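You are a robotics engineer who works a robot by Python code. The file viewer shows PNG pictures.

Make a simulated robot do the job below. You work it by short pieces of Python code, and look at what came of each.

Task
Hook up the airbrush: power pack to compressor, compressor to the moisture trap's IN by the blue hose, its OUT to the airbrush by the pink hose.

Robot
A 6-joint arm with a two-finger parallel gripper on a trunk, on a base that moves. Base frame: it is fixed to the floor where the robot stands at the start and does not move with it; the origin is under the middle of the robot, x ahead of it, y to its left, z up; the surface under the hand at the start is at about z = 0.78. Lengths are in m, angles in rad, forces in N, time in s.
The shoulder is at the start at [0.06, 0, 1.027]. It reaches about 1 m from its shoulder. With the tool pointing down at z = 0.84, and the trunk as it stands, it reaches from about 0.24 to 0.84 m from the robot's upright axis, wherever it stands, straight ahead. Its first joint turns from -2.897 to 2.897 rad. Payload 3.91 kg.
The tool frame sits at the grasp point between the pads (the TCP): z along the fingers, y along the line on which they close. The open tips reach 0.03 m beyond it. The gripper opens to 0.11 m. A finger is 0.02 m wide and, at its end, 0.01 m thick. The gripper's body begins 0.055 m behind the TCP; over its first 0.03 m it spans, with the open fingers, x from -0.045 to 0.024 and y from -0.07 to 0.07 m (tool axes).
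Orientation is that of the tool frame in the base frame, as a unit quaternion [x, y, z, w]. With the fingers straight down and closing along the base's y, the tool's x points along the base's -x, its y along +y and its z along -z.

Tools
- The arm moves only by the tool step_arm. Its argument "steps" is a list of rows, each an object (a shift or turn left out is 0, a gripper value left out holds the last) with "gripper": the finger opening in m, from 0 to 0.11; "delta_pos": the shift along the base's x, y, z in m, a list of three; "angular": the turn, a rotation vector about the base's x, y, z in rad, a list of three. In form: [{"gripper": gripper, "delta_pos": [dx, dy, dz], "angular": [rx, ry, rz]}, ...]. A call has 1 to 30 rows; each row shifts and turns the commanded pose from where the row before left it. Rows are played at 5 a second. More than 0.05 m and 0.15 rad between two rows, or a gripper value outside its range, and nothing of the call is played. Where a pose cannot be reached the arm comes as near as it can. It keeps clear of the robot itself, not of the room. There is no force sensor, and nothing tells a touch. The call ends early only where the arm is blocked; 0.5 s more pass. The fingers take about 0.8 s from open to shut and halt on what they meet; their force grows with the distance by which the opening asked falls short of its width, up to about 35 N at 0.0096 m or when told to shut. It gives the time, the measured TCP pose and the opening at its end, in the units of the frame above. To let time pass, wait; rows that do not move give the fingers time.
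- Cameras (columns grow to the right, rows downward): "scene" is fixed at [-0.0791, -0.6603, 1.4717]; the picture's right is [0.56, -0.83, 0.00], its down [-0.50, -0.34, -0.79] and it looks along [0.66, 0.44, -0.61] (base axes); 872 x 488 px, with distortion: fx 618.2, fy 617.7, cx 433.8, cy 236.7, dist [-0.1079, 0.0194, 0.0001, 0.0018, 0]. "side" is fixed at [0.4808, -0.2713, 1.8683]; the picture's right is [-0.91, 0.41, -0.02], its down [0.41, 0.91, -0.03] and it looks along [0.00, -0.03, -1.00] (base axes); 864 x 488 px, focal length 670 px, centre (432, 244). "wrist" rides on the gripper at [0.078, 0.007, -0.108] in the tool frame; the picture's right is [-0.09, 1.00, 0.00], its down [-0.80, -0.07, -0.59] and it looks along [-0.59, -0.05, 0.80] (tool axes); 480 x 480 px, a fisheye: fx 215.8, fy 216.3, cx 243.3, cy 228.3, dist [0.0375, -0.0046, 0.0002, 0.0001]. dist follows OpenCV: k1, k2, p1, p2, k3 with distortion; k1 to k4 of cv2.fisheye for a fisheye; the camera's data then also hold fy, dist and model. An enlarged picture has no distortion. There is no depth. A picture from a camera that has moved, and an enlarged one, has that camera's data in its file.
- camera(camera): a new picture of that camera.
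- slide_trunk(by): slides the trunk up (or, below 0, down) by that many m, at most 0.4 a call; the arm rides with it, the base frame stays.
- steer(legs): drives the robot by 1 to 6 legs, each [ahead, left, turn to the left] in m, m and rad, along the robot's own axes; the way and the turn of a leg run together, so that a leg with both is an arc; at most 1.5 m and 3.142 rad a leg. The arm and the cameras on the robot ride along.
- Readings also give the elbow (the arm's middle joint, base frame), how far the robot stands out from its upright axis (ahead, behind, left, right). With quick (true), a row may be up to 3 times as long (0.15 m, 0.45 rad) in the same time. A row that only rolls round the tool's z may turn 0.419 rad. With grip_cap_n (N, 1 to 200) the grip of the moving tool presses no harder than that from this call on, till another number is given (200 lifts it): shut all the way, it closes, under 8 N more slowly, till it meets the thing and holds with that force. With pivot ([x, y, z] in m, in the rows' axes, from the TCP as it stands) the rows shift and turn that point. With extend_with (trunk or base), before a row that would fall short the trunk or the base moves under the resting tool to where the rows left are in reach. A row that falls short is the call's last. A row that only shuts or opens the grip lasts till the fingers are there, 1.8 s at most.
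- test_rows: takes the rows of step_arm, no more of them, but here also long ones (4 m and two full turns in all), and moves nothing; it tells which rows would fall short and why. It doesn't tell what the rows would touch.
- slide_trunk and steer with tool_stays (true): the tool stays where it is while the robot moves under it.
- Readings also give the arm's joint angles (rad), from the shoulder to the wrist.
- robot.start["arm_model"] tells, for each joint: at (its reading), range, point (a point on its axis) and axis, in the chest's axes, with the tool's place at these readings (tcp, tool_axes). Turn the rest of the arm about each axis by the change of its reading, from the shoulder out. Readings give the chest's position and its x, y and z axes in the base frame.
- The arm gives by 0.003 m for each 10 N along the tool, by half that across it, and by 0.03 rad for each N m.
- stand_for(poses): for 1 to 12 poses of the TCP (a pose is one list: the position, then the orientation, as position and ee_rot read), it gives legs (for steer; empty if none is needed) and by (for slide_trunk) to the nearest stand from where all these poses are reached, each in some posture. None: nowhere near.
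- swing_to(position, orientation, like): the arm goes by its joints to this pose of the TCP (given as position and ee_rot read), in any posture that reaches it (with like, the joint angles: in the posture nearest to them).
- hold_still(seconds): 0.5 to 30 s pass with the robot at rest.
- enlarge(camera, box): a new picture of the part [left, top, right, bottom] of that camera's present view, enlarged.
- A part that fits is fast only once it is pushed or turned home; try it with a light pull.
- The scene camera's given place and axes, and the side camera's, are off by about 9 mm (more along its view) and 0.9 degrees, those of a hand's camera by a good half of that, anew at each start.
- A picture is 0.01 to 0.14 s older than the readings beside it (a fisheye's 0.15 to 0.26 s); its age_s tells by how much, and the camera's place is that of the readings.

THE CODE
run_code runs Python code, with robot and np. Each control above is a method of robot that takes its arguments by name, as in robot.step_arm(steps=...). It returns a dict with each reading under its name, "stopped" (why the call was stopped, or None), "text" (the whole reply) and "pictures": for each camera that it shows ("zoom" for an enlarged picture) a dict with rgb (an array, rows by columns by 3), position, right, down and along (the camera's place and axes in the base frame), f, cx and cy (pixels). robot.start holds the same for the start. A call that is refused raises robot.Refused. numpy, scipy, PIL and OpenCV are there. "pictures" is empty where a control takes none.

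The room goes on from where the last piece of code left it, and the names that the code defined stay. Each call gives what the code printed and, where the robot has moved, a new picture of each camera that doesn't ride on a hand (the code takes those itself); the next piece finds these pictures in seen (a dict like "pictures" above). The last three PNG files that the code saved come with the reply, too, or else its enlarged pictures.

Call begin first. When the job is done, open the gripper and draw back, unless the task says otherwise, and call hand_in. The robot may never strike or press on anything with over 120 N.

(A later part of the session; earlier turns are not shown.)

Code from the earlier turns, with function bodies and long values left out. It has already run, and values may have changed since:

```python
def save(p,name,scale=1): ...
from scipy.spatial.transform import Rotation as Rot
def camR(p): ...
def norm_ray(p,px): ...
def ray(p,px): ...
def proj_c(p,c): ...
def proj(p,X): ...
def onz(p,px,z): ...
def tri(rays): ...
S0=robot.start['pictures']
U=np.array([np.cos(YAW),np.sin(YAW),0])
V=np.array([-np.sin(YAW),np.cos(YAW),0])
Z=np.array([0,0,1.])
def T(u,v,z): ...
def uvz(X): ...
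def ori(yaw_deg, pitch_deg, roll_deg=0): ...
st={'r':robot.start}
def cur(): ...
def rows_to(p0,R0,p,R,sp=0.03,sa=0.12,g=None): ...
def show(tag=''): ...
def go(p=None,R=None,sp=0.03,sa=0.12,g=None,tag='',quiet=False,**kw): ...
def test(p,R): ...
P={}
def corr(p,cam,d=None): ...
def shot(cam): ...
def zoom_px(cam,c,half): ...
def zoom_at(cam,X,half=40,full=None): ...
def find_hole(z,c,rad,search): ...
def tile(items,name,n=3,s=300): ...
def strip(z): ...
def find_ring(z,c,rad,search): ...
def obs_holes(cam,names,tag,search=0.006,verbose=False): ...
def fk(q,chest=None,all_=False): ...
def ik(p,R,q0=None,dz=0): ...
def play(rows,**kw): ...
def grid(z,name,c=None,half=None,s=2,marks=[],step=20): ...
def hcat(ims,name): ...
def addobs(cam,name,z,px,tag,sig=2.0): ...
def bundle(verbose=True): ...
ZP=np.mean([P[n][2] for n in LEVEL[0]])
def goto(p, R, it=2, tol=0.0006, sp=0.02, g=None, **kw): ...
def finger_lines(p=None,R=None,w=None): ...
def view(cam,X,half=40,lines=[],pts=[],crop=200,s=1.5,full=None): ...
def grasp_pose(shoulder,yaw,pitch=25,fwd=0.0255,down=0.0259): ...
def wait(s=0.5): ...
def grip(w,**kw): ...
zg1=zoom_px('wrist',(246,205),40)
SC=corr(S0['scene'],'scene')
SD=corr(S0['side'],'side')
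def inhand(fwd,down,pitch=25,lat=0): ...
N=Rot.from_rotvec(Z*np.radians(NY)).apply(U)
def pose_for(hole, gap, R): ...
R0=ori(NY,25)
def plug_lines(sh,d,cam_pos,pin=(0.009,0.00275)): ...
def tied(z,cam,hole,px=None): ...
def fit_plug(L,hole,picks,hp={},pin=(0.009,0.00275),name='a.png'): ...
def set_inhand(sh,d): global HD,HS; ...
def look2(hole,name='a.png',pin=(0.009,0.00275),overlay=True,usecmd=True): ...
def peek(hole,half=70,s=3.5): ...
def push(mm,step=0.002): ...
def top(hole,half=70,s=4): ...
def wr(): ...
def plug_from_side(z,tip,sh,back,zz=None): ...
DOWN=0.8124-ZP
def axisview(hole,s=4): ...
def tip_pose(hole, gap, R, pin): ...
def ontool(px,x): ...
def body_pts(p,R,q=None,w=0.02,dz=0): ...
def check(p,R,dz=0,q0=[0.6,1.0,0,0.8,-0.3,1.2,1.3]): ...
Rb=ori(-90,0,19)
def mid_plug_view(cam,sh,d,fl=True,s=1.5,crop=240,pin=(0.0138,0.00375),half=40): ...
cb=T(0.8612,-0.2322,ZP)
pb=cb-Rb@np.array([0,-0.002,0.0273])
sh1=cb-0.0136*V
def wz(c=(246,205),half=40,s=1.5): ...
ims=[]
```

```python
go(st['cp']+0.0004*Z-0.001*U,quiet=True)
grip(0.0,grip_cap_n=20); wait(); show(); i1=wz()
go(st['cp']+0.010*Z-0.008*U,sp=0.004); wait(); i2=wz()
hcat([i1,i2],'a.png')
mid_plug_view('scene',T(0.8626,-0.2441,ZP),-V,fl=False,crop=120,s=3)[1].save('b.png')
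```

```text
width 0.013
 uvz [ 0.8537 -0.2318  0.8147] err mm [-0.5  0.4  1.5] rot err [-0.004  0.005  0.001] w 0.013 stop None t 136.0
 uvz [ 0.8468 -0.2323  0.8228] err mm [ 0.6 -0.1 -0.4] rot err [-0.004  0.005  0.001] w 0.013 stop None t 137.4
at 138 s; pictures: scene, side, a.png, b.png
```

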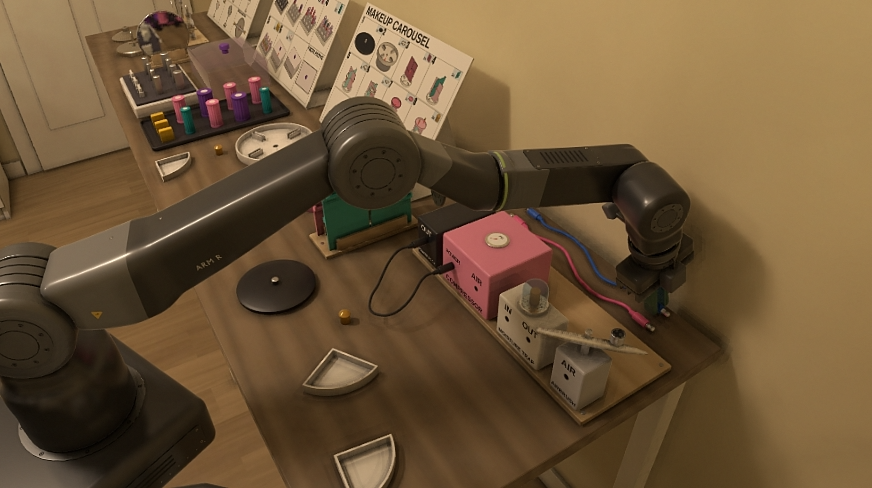

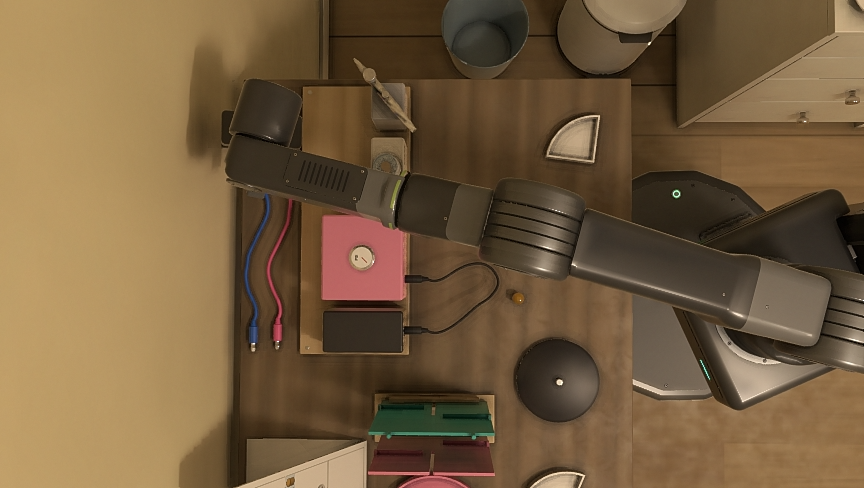

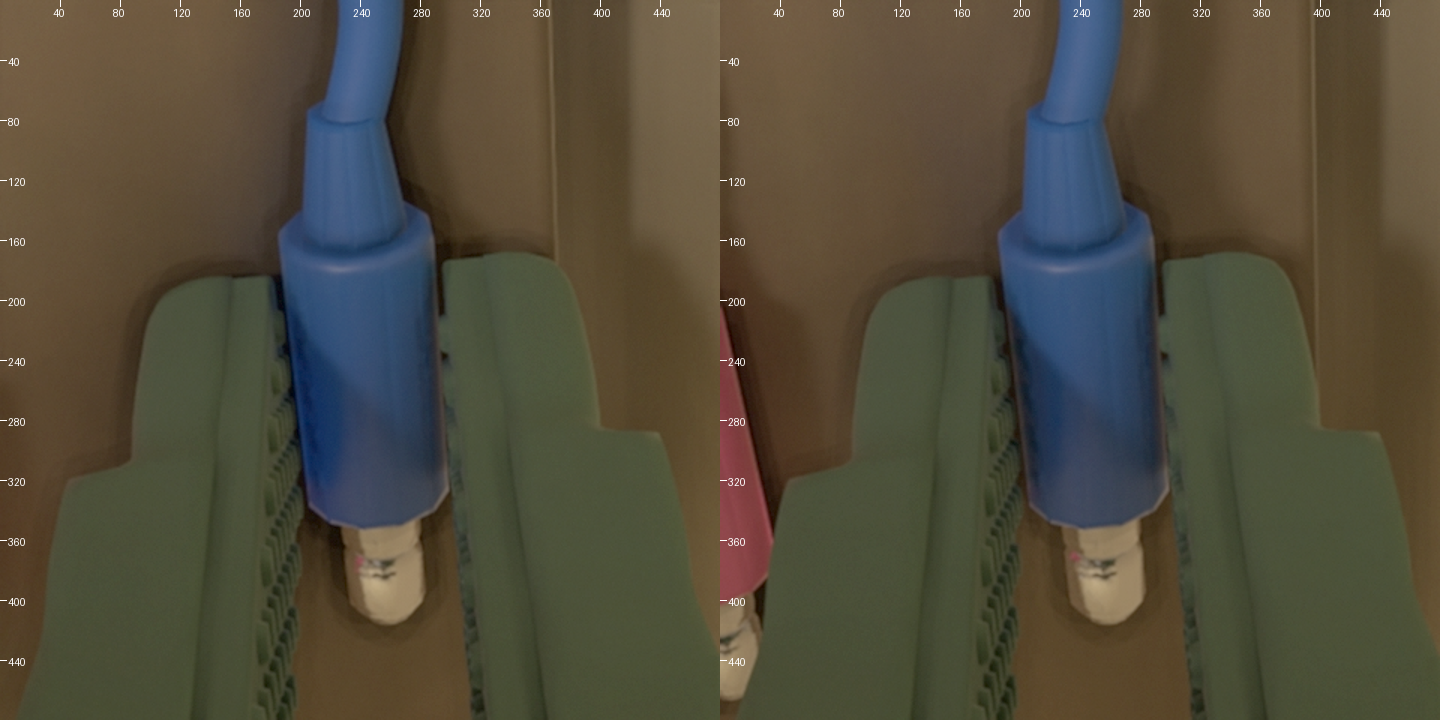

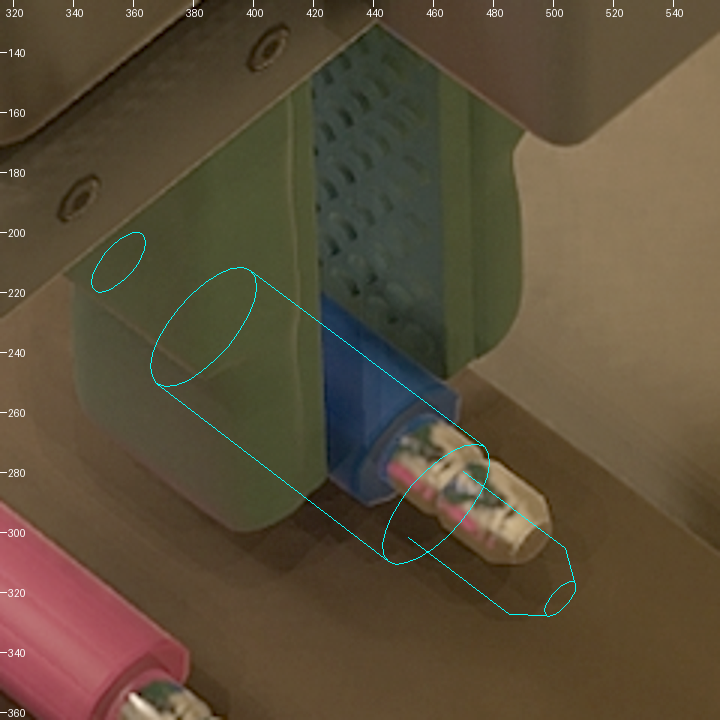

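```python
hc=np.array([0.0015,0,0.0263])  # plug centre in the tool
def with_c(c,R): return c-R@hc
go(st['cp']+0.02*Z-0.01*U,sp=0.008,quiet=True)
R1=ori(-90,0,8); go(with_c(T(0.80,-0.232,0.822),R1),R1,sp=0.01,sa=0.06,quiet=True)
R1=ori(-90,0,0); go(with_c(T(0.765,-0.232,0.812),R1),R1,sp=0.01,sa=0.06); wait()
X=T(0.778,-0.314,0.791)
za=zoom_at('scene',X,40); zb=zoom_at('side',X,40); zw=zoom_at('wrist',X,40)
hcat([grid(za,None,(436,244),100,2.5,[(proj(corr(za,'scene'),X),'red')]),grid(zb,None,(432,244),100,2.5,[(proj(corr(zb,'side'),X),'red')]),grid(zw,None,(240,240),100,2.5,[(proj(corr(zw,'wrist'),X),'red')])],'a.png')
save(shot('wrist'),'w.png',1.5)
```

```text
uvz [ 0.7639 -0.232   0.8393] err mm [-1.1  1.5  1. ] rot err [-0.003  0.005  0.002] w 0.013 stop None t 141.4
at 142 s; pictures: scene, side, a.png, w.png
```

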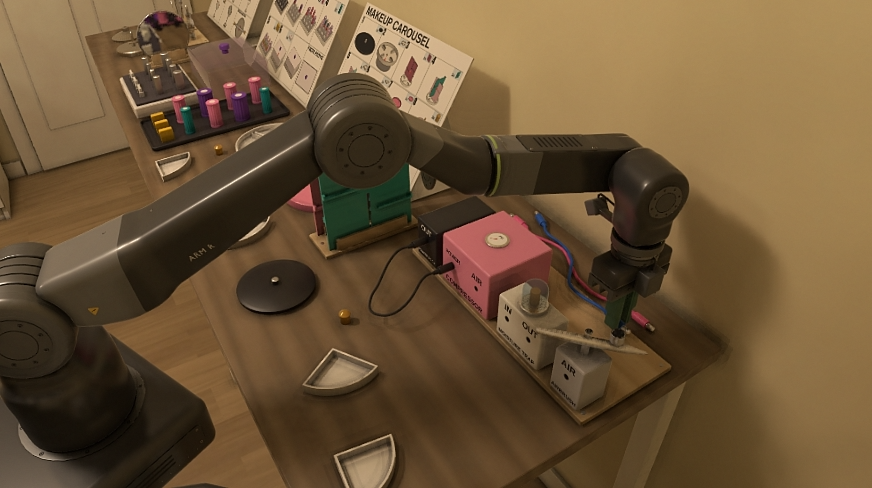

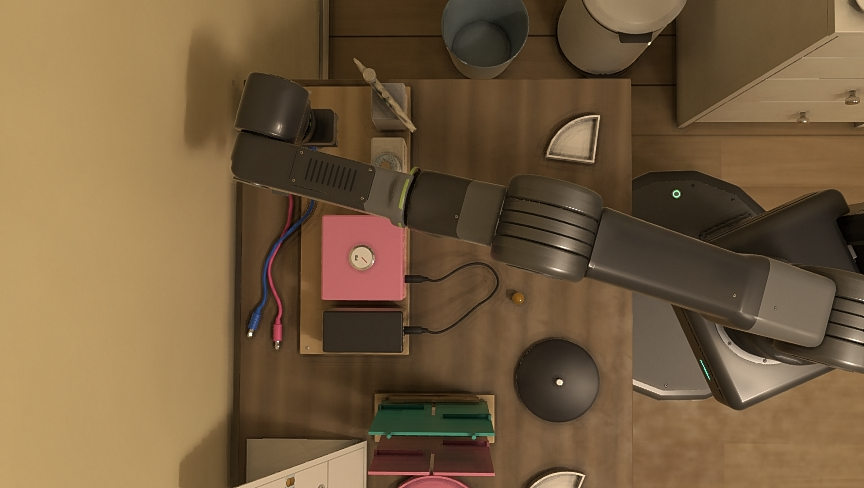

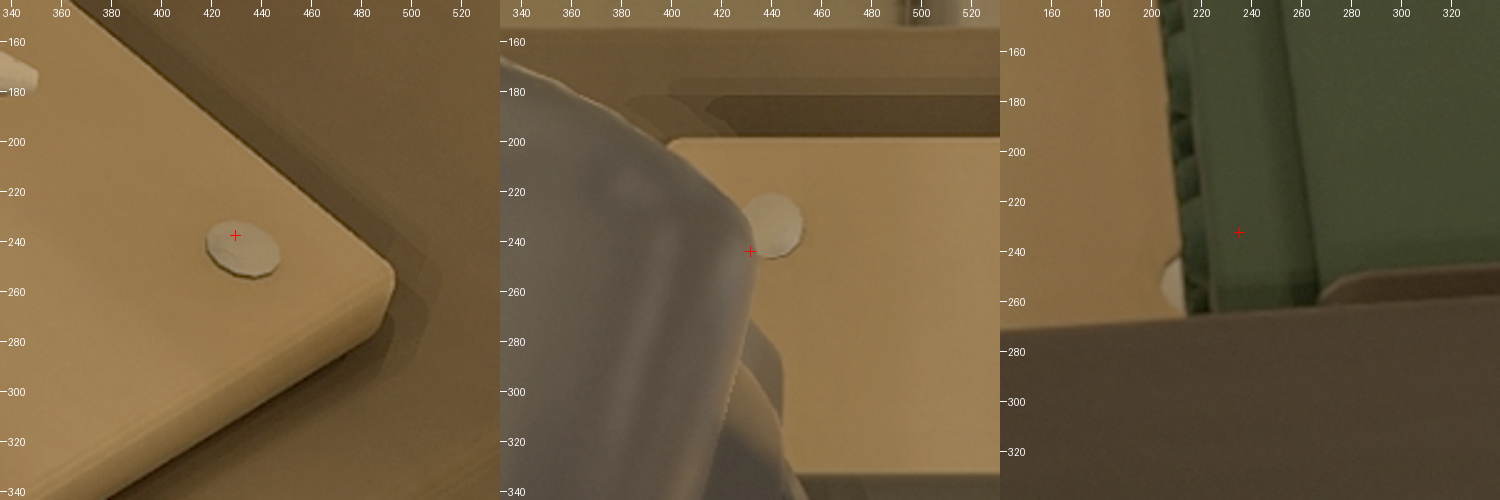

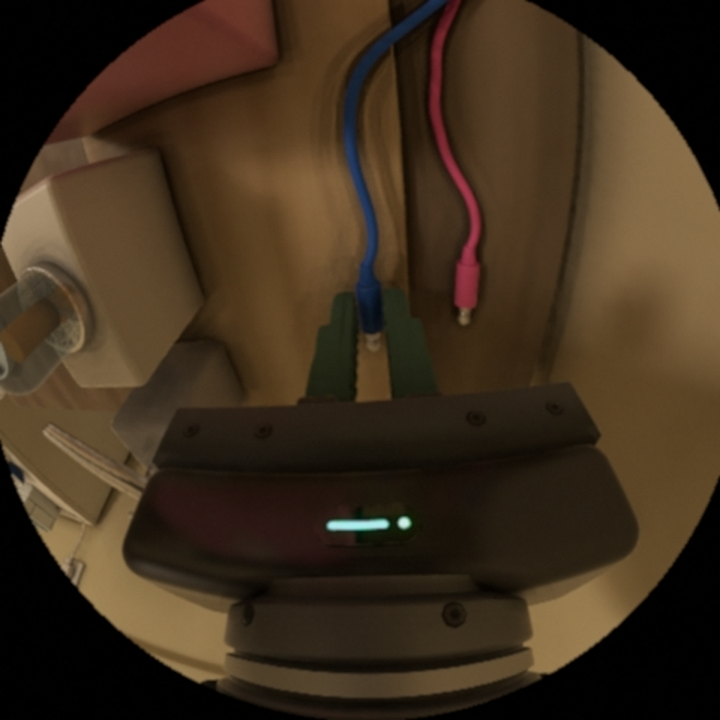

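```python
Xs,e=tri([ray(corr(za,'scene'),(432.5,243)),ray(corr(zb,'side'),(440,234))]); print('screw',uvz(Xs),e)
ZB=0.7906
go(with_c(T(0.765,-0.232,ZB+0.0065+0.004),R1),R1,sp=0.005,quiet=True); show()
for i in range(4):
    go(st['cp']-0.001*Z,quiet=True); wait(); show()
i1=wz()
grip(0.021,grip_cap_n=200); wait(); i2=wz()
hcat([i1,i2],'a.png')
```

```text
screw [ 0.7755 -0.3163  0.7928] [np.float64(0.00014799269122985228), np.float64(0.0001479926912299109)]
 uvz [ 0.7658 -0.2334  0.8285] err mm [0.8 0.1 1.1] rot err [-0.003  0.005  0.002] w 0.013 stop None t 142.8
 uvz [ 0.7661 -0.2332  0.8284] err mm [1.1 0.3 2. ] rot err [-0.003  0.005  0.002] w 0.013 stop None t 143.7
 uvz [ 0.7654 -0.2337  0.826 ] err mm [ 0.4 -0.2  0.6] rot err [-0.003  0.005  0.002] w 0.013 stop None t 144.8
 uvz [ 0.7656 -0.2333  0.8259] err mm [0.6 0.2 1.5] rot err [-0.006  0.006  0.002] w 0.013 stop None t 146.1
 uvz [ 0.7659 -0.2331  0.8258] err mm [0.9 0.4 2.4] rot err [-0.004  0.007  0.002] w 0.013 stop None t 147.6
width 0.0208
at 149 s; pictures: scene, side, a.png
```

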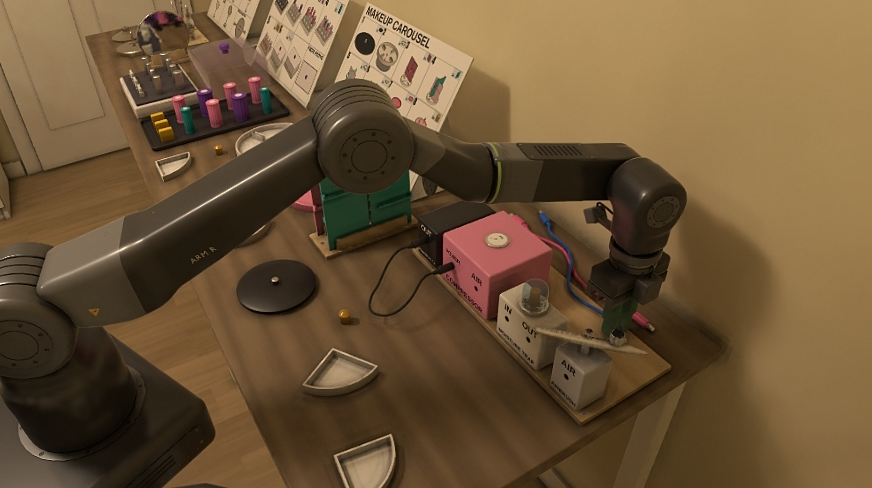

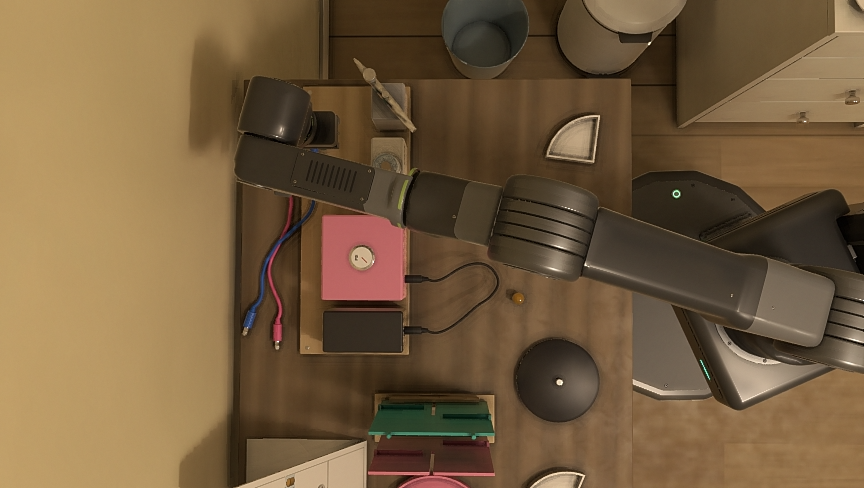

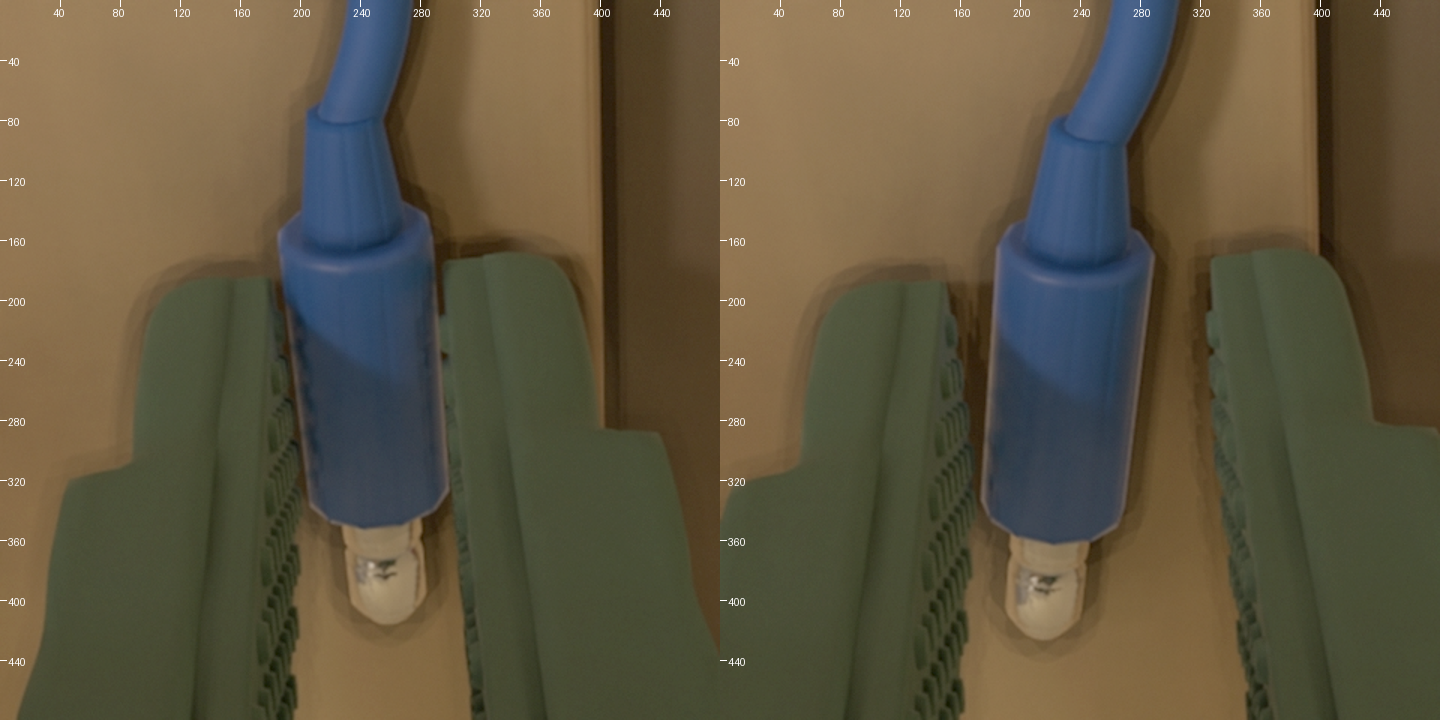

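```python
def cam_cmd(z):
    # wrist picture placed by the commanded pose instead of the noisy reading
    zc=corr(z,'wrist'); p,R=cur(); M=st['cR']@R.T
    zc['position']=st['cp']+M@(zc['position']-p)
    for k in ('right','down','along'): zc[k]=M@zc[k]
    return zc
z=zoom_px('wrist',(246,205),40); zc=cam_cmd(z)
ZPB=0.7986
a=onz(zc,(222.5,338),ZPB); b=onz(zc,(236,166),ZPB); d=(a-b); print(uvz(a),uvz(b),np.linalg.norm(d)); d/=np.linalg.norm(d)
yw=np.degrees(np.arctan2(d@V,d@U)); print(yw)
shb=(a+b)/2+0.0133*d
pg,Rg=grasp_pose(shb,yw,down=DOWN+0.0003); check(pg,Rg)
grip(0.027)
# turn about the plug's middle in a few stages, a little above the final height
cmid=(a+b)/2; p0,R0_=st['cp'].copy(),st['cR'].copy(); h0=R0_.T@(cmid-p0); h1=Rg.T@(cmid-pg)
rv=Rot.from_matrix(Rg@R0_.T).as_rotvec(); rows=[]; pp,RR=p0,R0_
for t in np.linspace(0,1,7)[1:]:
    Rt=Rot.from_rotvec(rv*t).as_matrix()@R0_; pt=cmid-Rt@(h0*(1-t)+h1*t)+0.003*Z
    rows+=rows_to(pp,RR,pt,Rt); pp,RR=pt,Rt
play(rows); go(pg,Rg,sp=0.002); wait()
hcat([wr(),grid(zg1,None,(240,240),140,2)],'a.png')
```

```text
[ 0.762  -0.2461  0.7986] [ 0.7661 -0.2207  0.7986] 0.025681002853897076
-99.13573597474988
dz 0 q [ 0.57  1.32  0.    0.58 -0.46  1.29  1.73] e 0.0 {'rail': 'u 0.711..0.832 zmin 0.865', 'block': 'u 0.743..0.786 zmin 0.891', 'cam': 'u 0.769..0.818 zmin 0.864', 'wrist': 'u 0.726..0.832 zmin 0.913'}
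width 0.0268
 uvz [ 0.7661 -0.2211  0.8242] err mm [0.1 0.2 2. ] rot err [0.001 0.003 0.001] w 0.0268 stop None t 153.1
at 154 s; pictures: scene, side, a.png
```

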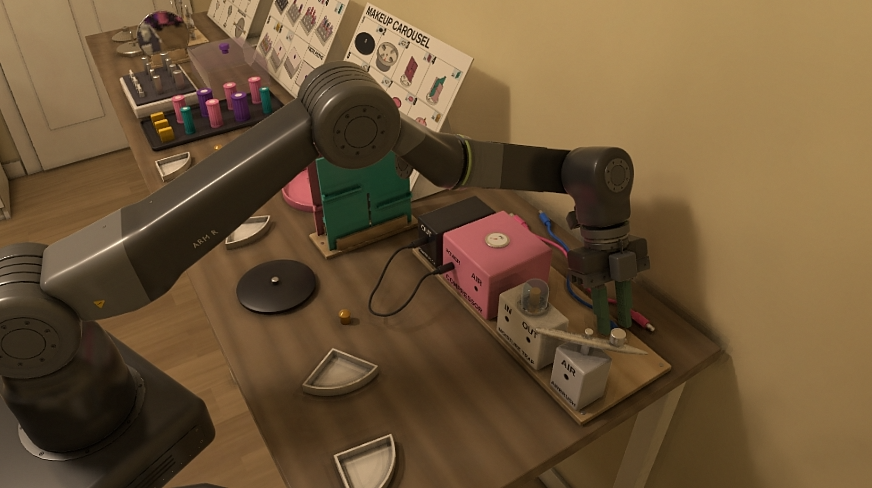

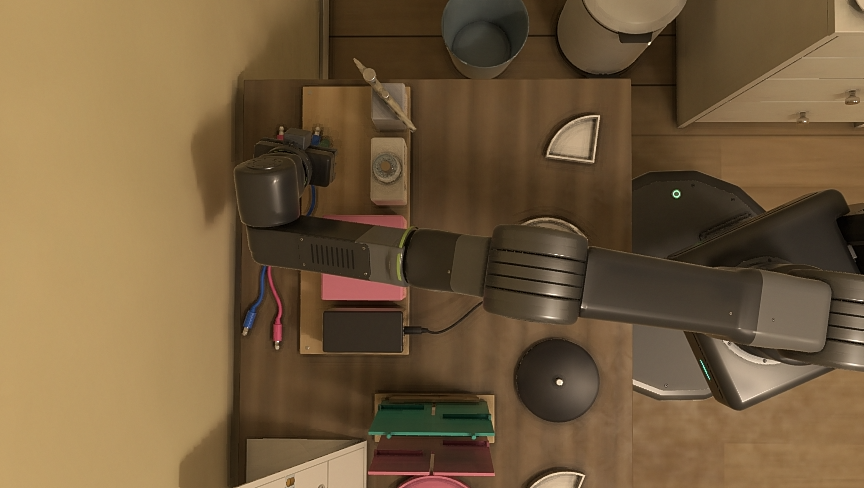

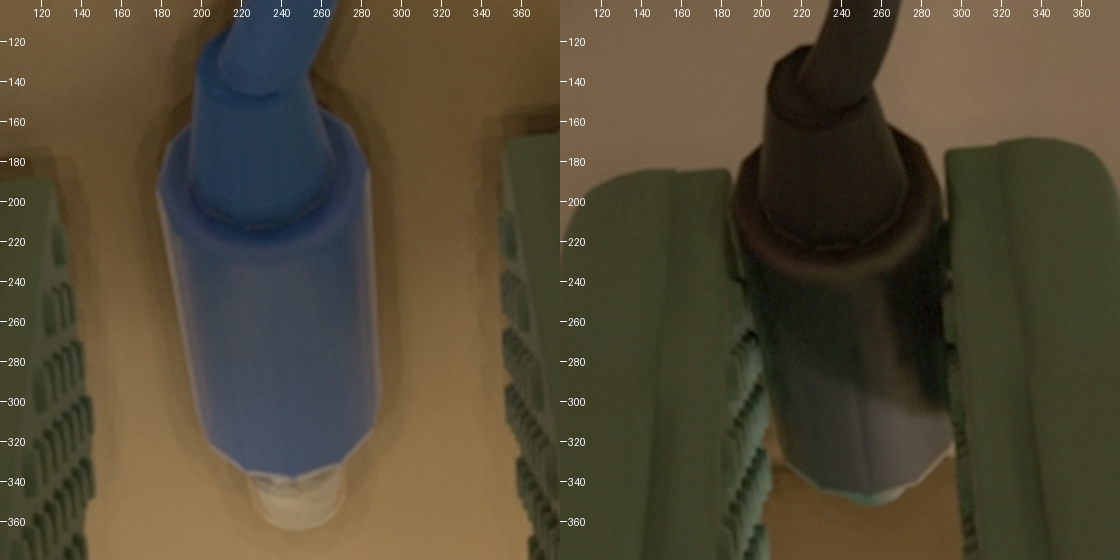

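```python
go(st['cp']-0.001*Z-0.0007*U); wait(); i0=wr()
grip(0.018); grip(0.0)
go(st['cp']+0.04*Z,sp=0.01); wait()
hcat([i0,wr(),grid(zg1,None,(240,240),140,2)],'a.png')
for pos,o in [((0.78,-0.15,0.95),(-80,30)),((0.79,-0.08,1.08),(-50,35)),((0.79,-0.04,1.18),(-20,45)),((0.78,-0.03,1.28),(0,50)),((0.65,-0.1,1.29),(0,45)),((0.5,-0.25,1.29),(0,45)),((0.47,-0.28,1.16),(0,40))]:
    check(T(*pos),ori(*o),0,[0.5,0.7,0,1,0,1,0.5])
```

```text
uvz [ 0.7654 -0.2198  0.8214] err mm [0.1 1.5 0.2] rot err [0.001 0.003 0.001] w 0.0268 stop None t 153.9
width 0.0178
width 0.0119
 uvz [ 0.7653 -0.2196  0.8626] err mm [0.  1.7 1.4] rot err [0.003 0.007 0.   ] w 0.0119 stop None t 158.4
dz 0 q [ 0.45  1.1   0.    0.7  -0.54  1.27  1.52] e 0.0 {'rail': 'u 0.712..0.834 zmin 0.988', 'block': 'u 0.758..0.802 zmin 1.020', 'cam': 'u 0.739..0.789 zmin 0.980', 'wrist': 'u 0.699..0.818 zmin 1.025'}
dz 0 q [ 0.36  0.88  0.    0.79 -0.53  1.14  1.08] e 0.0 {'rail': 'u 0.697..0.823 zmin 1.114', 'block': 'u 0.762..0.809 zmin 1.151', 'cam': 'u 0.671..0.742 zmin 1.097', 'wrist': 'u 0.651..0.771 zmin 1.145'}
dz 0 q [ 0.35  0.69  0.    0.88 -0.39  0.87  0.57] e 0.0 {'rail': 'u 0.686..0.786 zmin 1.205', 'block': 'u 0.747..0.790 zmin 1.251', 'cam': 'u 0.619..0.694 zmin 1.172', 'wrist': 'u 0.594..0.709 zmin 1.233'}
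dz 0 q [ 0.41  0.61  0.    0.71 -0.02  0.95  0.03] e 0.0 {'rail': 'u 0.685..0.750 zmin 1.300', 'block': 'u 0.732..0.767 zmin 1.350', 'cam': 'u 0.602..0.666 zmin 1.260', 'wrist': 'u 0.570..0.676 zmin 1.358'}
dz 0 q [ 0.56  0.34  0.    1.    0.11  1.02 -0.15] e 0.0 {'rail': 'u 0.560..0.625 zmin 1.315', 'block': 'u 0.611..0.643 zmin 1.361', 'cam': 'u 0.473..0.538 zmin 1.282', 'wrist': 'u 0.449..0.569 zmin 1.379'}
dz 0 q [ 1.02  0.19  0.    1.12  0.44  1.18 -0.63] e 0.0 {'rail': 'u 0.410..0.475 zmin 1.315', 'block': 'u 0.461..0.493 zmin 1.361', 'cam': 'u 0.323..0.388 zmin 1.282', 'wrist': 'u 0.289..0.450 zmin 1.369'}
dz 0 q [ 1.11  0.24  0.    1.38  0.5   1.01 -0.84] e 0.0 {'rail': 'u 0.386..0.450 zmin 1.190', 'block': 'u 0.440..0.469 zmin 1.231', 'cam': 'u 0.296..0.360 zmin 1.165', 'wrist': 'u 0.270..0.446 zmin 1.250'}
at 160 s; pictures: scene, side, a.png
```

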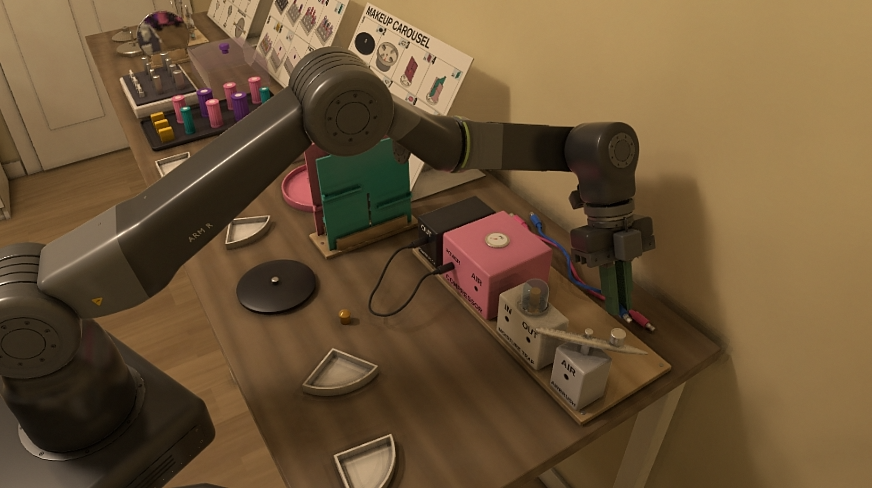

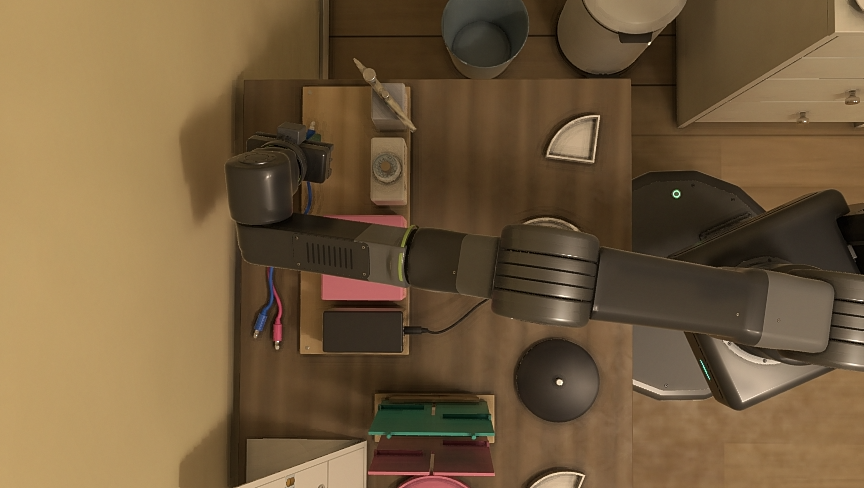

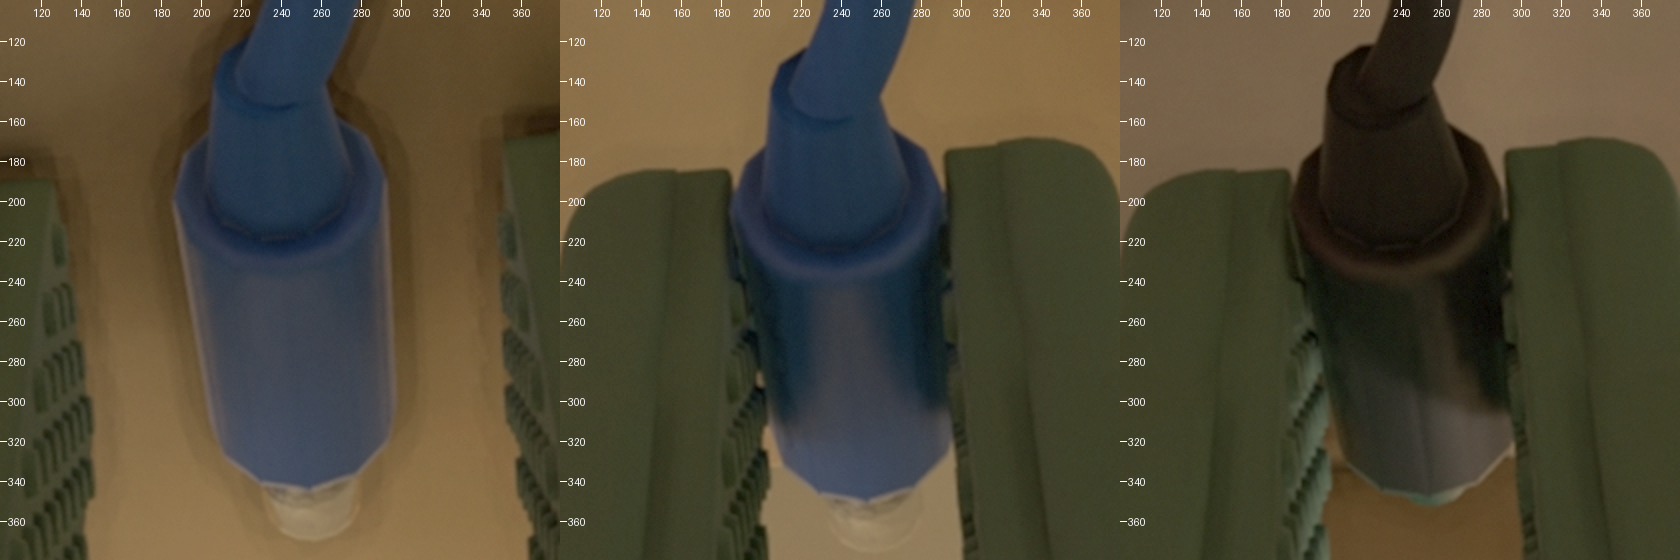

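```python
path=[((0.78,-0.17,0.95),(-85,30)),((0.80,-0.11,1.06),(-65,40)),((0.81,-0.07,1.16),(-55,50)),((0.80,-0.07,1.28),(-45,55))]
for pos,o in path: check(T(*pos),ori(*o),0,[0.5,0.7,0,1,0,1,0.5])
def run_path(path,sp=0.012,sa=0.08,dry=False):
    rows=[];pp,RR=st['cp'],st['cR']
    for pos,o in path:
        p_,R_=T(*pos),ori(*o); rows+=rows_to(pp,RR,p_,R_,sp,sa); pp,RR=p_,R_
    lr=[];pp,RR=st['cp'],st['cR']
    for pos,o in path:
        p_,R_=T(*pos),ori(*o); lr+=rows_to(pp,RR,p_,R_,0.3,1); pp,RR=p_,R_
    t=robot.test_rows(steps=lr)['text']; print(t)
    if dry or 'every row' not in t: return False
    play(rows); show(); return True
run_path(path[:3]); wait(1)
save(shot('wrist'),'w.png',1.5)
```

```text
dz 0 q [ 0.48  1.13  0.    0.63 -0.54  1.33  1.55] e 0.0 {'rail': 'u 0.718..0.835 zmin 0.988', 'block': 'u 0.759..0.801 zmin 1.020', 'cam': 'u 0.753..0.798 zmin 0.980', 'wrist': 'u 0.713..0.825 zmin 1.025'}
dz 0 q [ 0.38  0.98  0.    0.71 -0.68  1.24  1.35] e 0.0 {'rail': 'u 0.714..0.842 zmin 1.090', 'block': 'u 0.769..0.818 zmin 1.131', 'cam': 'u 0.715..0.778 zmin 1.065', 'wrist': 'u 0.680..0.801 zmin 1.105'}
dz 0 q [ 0.31  0.89  0.    0.68 -0.81  1.2   1.24] e 0.0 {'rail': 'u 0.710..0.839 zmin 1.180', 'block': 'u 0.766..0.819 zmin 1.230', 'cam': 'u 0.697..0.767 zmin 1.140', 'wrist': 'u 0.658..0.775 zmin 1.173'}
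dz 0 q [ 0.31  0.79  0.    0.56 -0.76  1.19  0.97] e 0.0 {'rail': 'u 0.691..0.816 zmin 1.295', 'block': 'u 0.746..0.801 zmin 1.348', 'cam': 'u 0.665..0.738 zmin 1.247', 'wrist': 'u 0.627..0.741 zmin 1.282'}
every row is in reach
 uvz [ 0.8111 -0.0685  1.1623] err mm [1.1 1.5 2.3] rot err [-0.007  0.001 -0.003] w 0.0119 stop None t 167.1
at 168 s; pictures: scene, side, w.png
```

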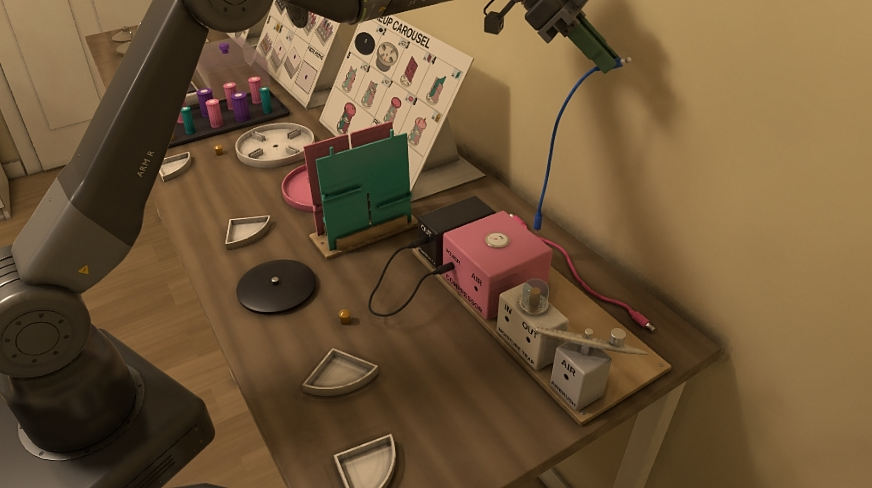

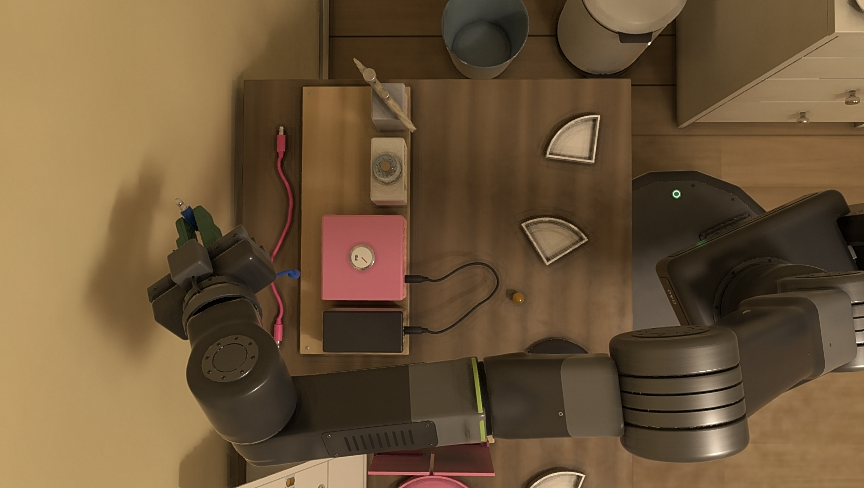

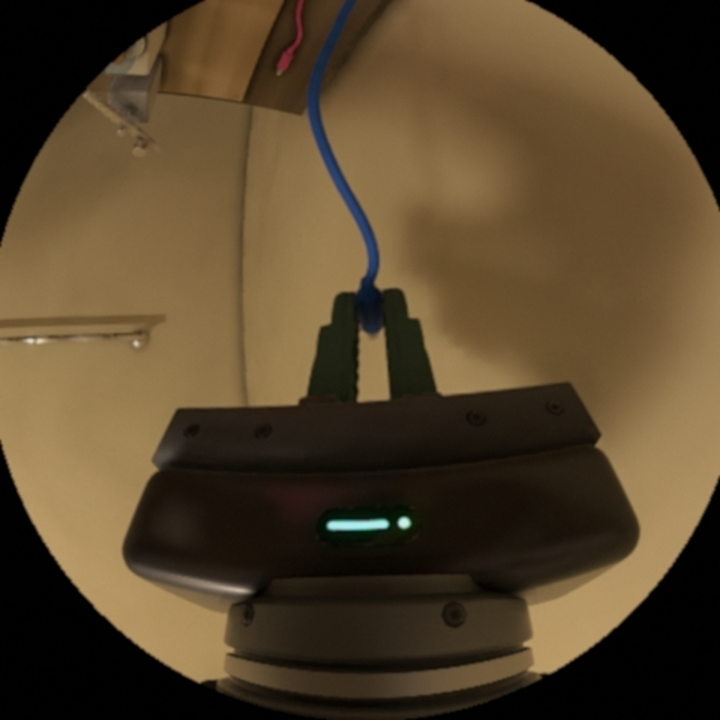

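```python
X,e=tri([ray(SD,(298,274)),ray(SC,(538,230))]); print('tail',uvz(X),e)
run_path([((0.80,-0.07,1.28),(-45,55)),((0.60,-0.08,1.28),(5,50)),((0.50,-0.17,1.25),(45,50)),((0.475,-0.232,1.15),(60,50))],sp=0.012,sa=0.06); wait(1.5)
print(st['r']['joint angles'])
save(shot('wrist'),'w.png',1.5)
```

```text
tail [ 0.7798 -0.0251  0.8464] [np.float64(0.0017190544352878331), np.float64(0.0017190544352877779)]
every row is in reach
 uvz [ 0.4765 -0.2311  1.1511] err mm [1.5 0.9 1.1] rot err [ 0.005 -0.007  0.002] w 0.0119 stop None t 180.5
[1.201, 0.494, 0.0, 1.093, 0.86, 1.751, -1.745]
at 183 s; pictures: scene, side, w.png
```

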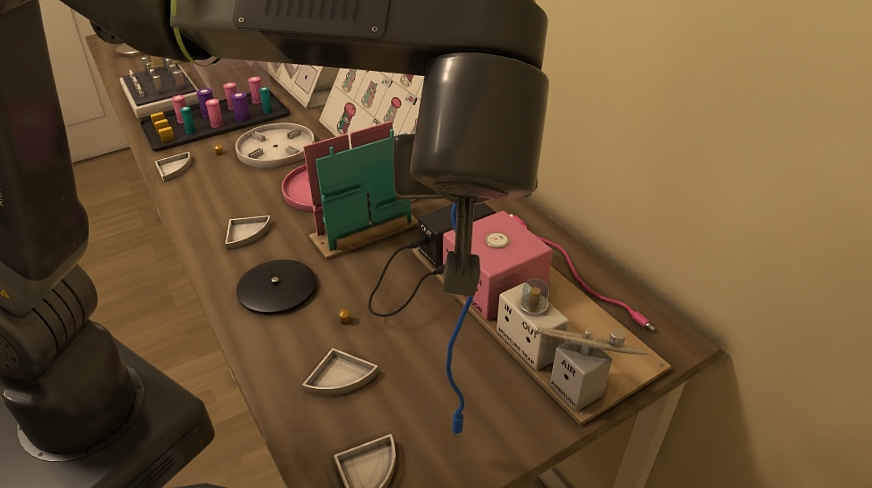

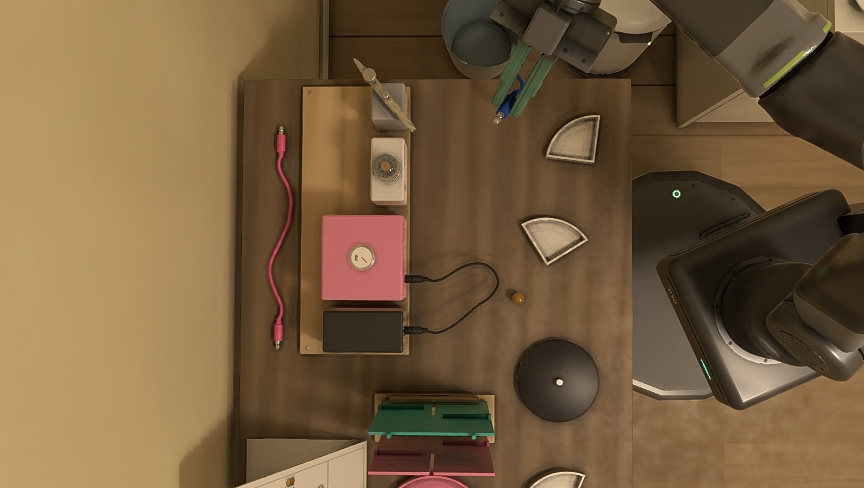

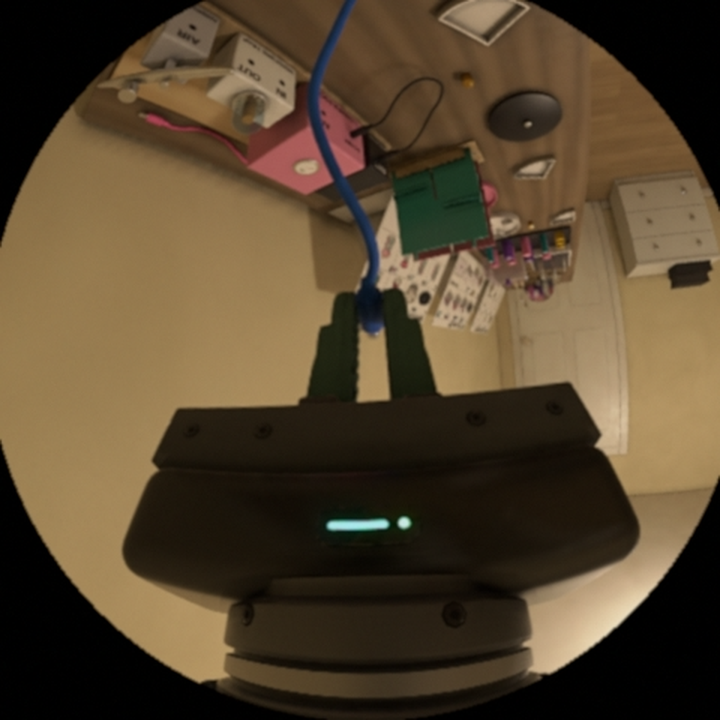

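```python
st['r']=robot.slide_trunk(by=-0.10,tool_stays=True); show(); print(st['r']['chest position'])
run_path([((0.477,-0.232,1.112),(60,50)),((0.48,-0.20,1.09),(62,47)),((0.485,-0.16,1.03),(60,40))],sp=0.008,sa=0.06); wait(1)
save(shot('wrist'),'w.png',1.5)
```

```text
uvz [ 0.4763 -0.2308  1.1528] err mm [1.3 1.2 2.8] rot err [ 0.005 -0.007  0.002] w 0.0119 stop None t 185.2
[-0.0006, -0.0011, 0.8878]
every row is in reach
 uvz [ 0.4872 -0.1591  1.0319] err mm [2.2 0.9 1.9] rot err [ 0.002 -0.003  0.003] w 0.0119 stop None t 189.7
at 191 s; pictures: scene, side, w.png
```

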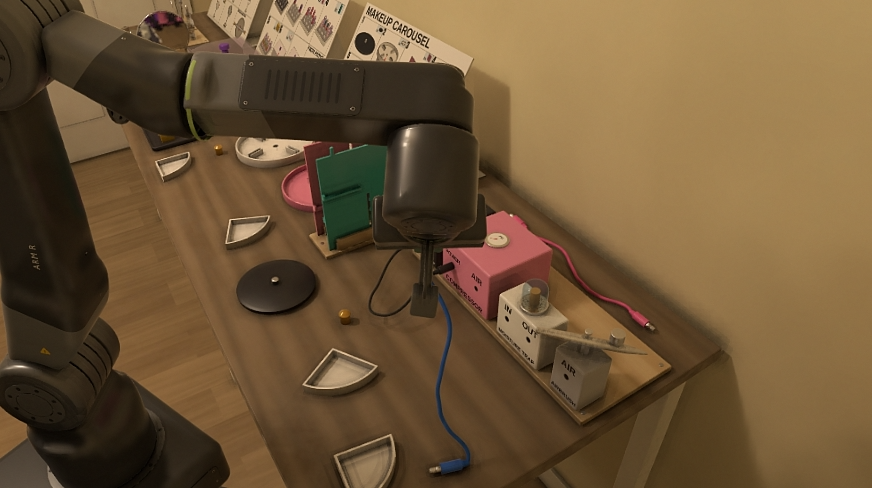

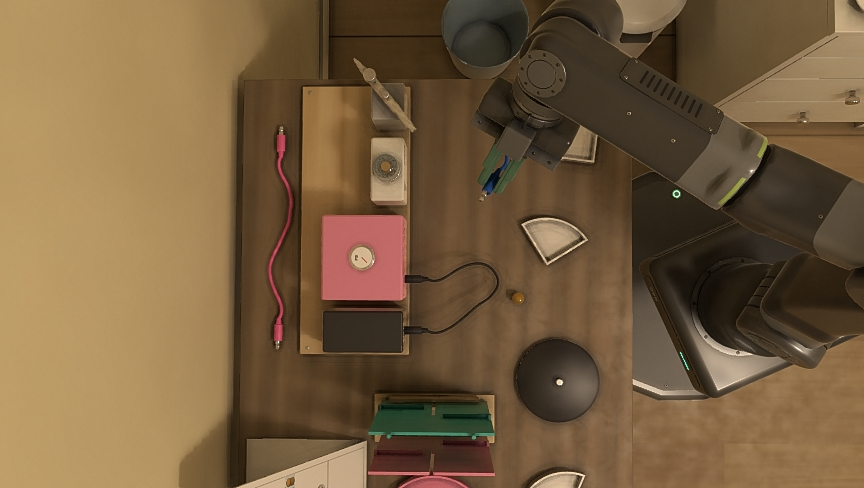

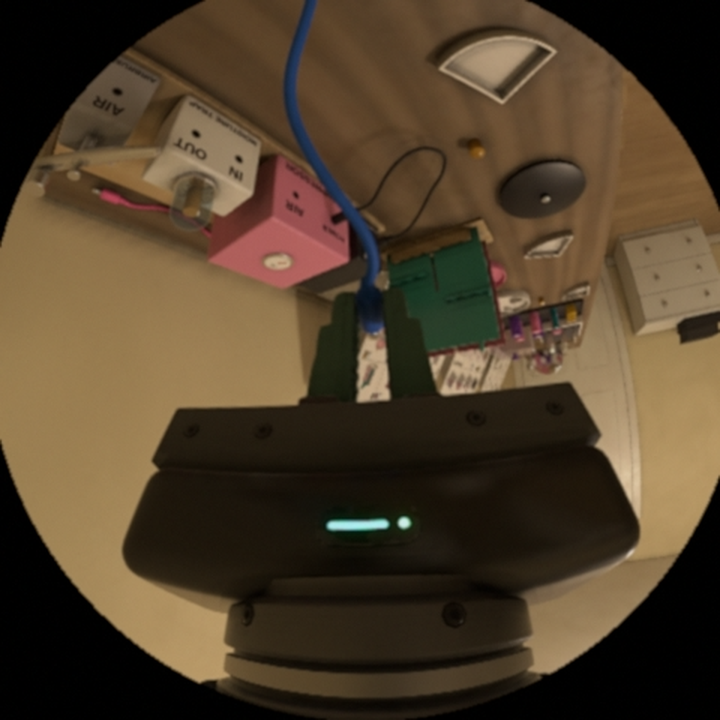

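```python
print(uvz(onz(SC,(431,470),ZP)),uvz(onz(SC,(462,465),ZP)))
run_path([((0.495,-0.11,1.00),(58,37)),((0.515,-0.085,0.95),(45,32))],sp=0.008,sa=0.06); wait(1)
save(shot('wrist'),'w.png',1.5)
```

```text
[ 0.4141 -0.2808  0.7891] [ 0.4498 -0.295   0.7891]
every row is in reach
 uvz [ 0.5159 -0.0824  0.9497] err mm [ 0.9  2.6 -0.3] rot err [ 0.001 -0.006  0.002] w 0.0119 stop None t 194.6
at 196 s; pictures: scene, side, w.png
```

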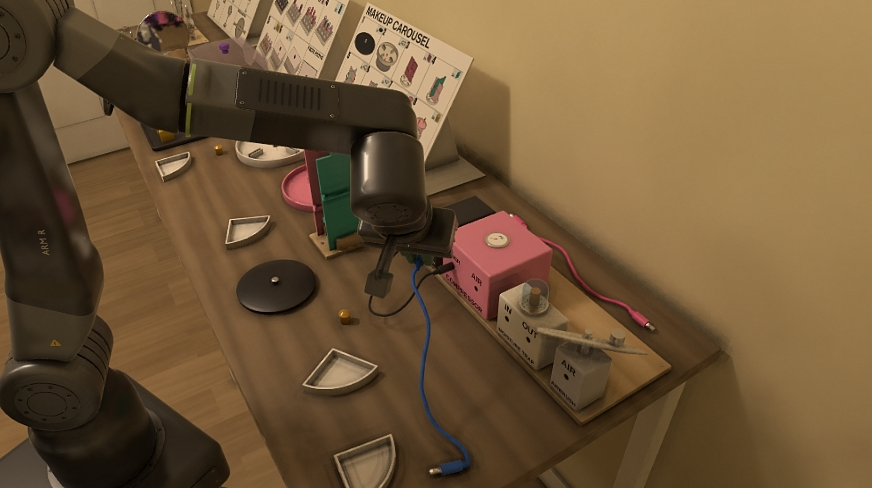

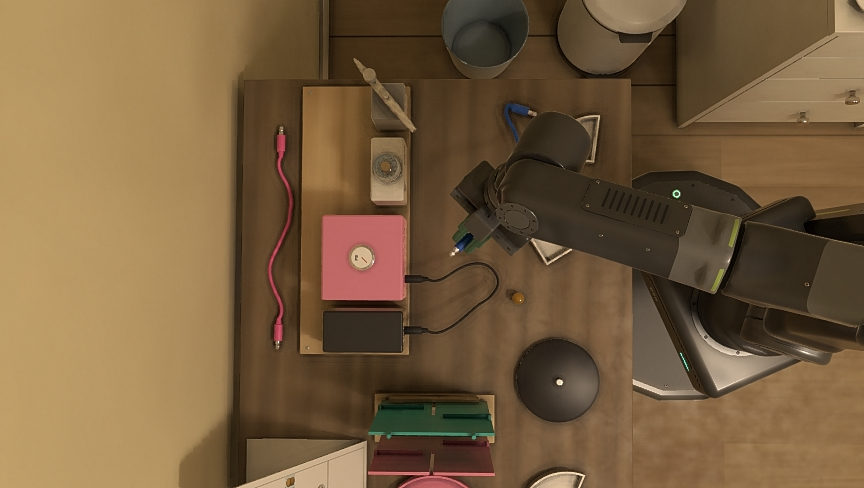

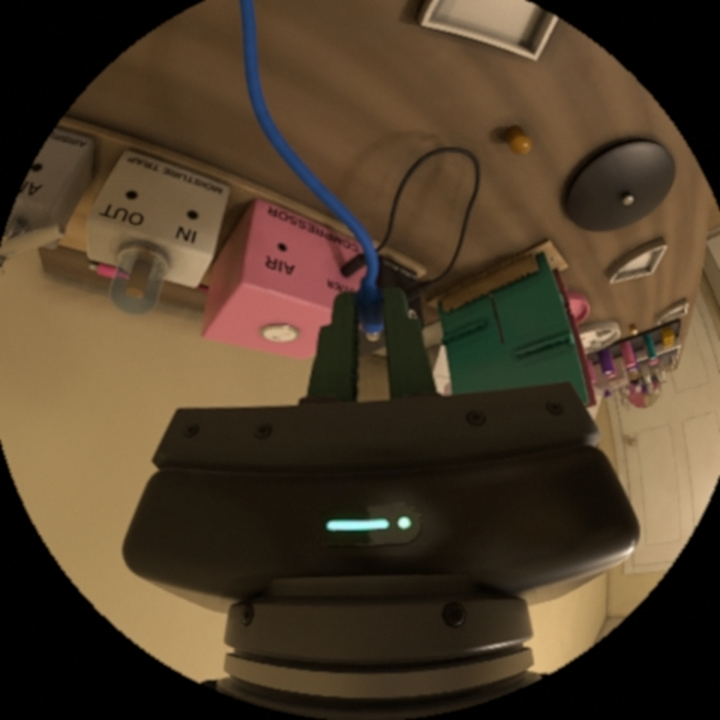

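```python
PINH=(0.0138,0.00375)
HS=np.array([-0.0133,0.0009,0.0307]); HD=R0.T@N
go(T(0.545,-0.083,0.90),ori(15,27),sp=0.008,sa=0.06,quiet=True)
go(pose_for(P['cAIR'],0.028,R0),R0,sp=0.008,sa=0.06); wait(); print(st['r']['joint angles'])
L=look2('cAIR',pin=PINH)
```

```text
uvz [ 0.5644 -0.0832  0.8595] err mm [ 1.3  0.5 -0.4] rot err [-0.007 -0.004  0.004] w 0.0119 stop None t 199.8
[0.529, 0.492, 0.0, 1.66, 0.08, 0.55, -0.169]
at 200 s; pictures: scene, side, a.png
```

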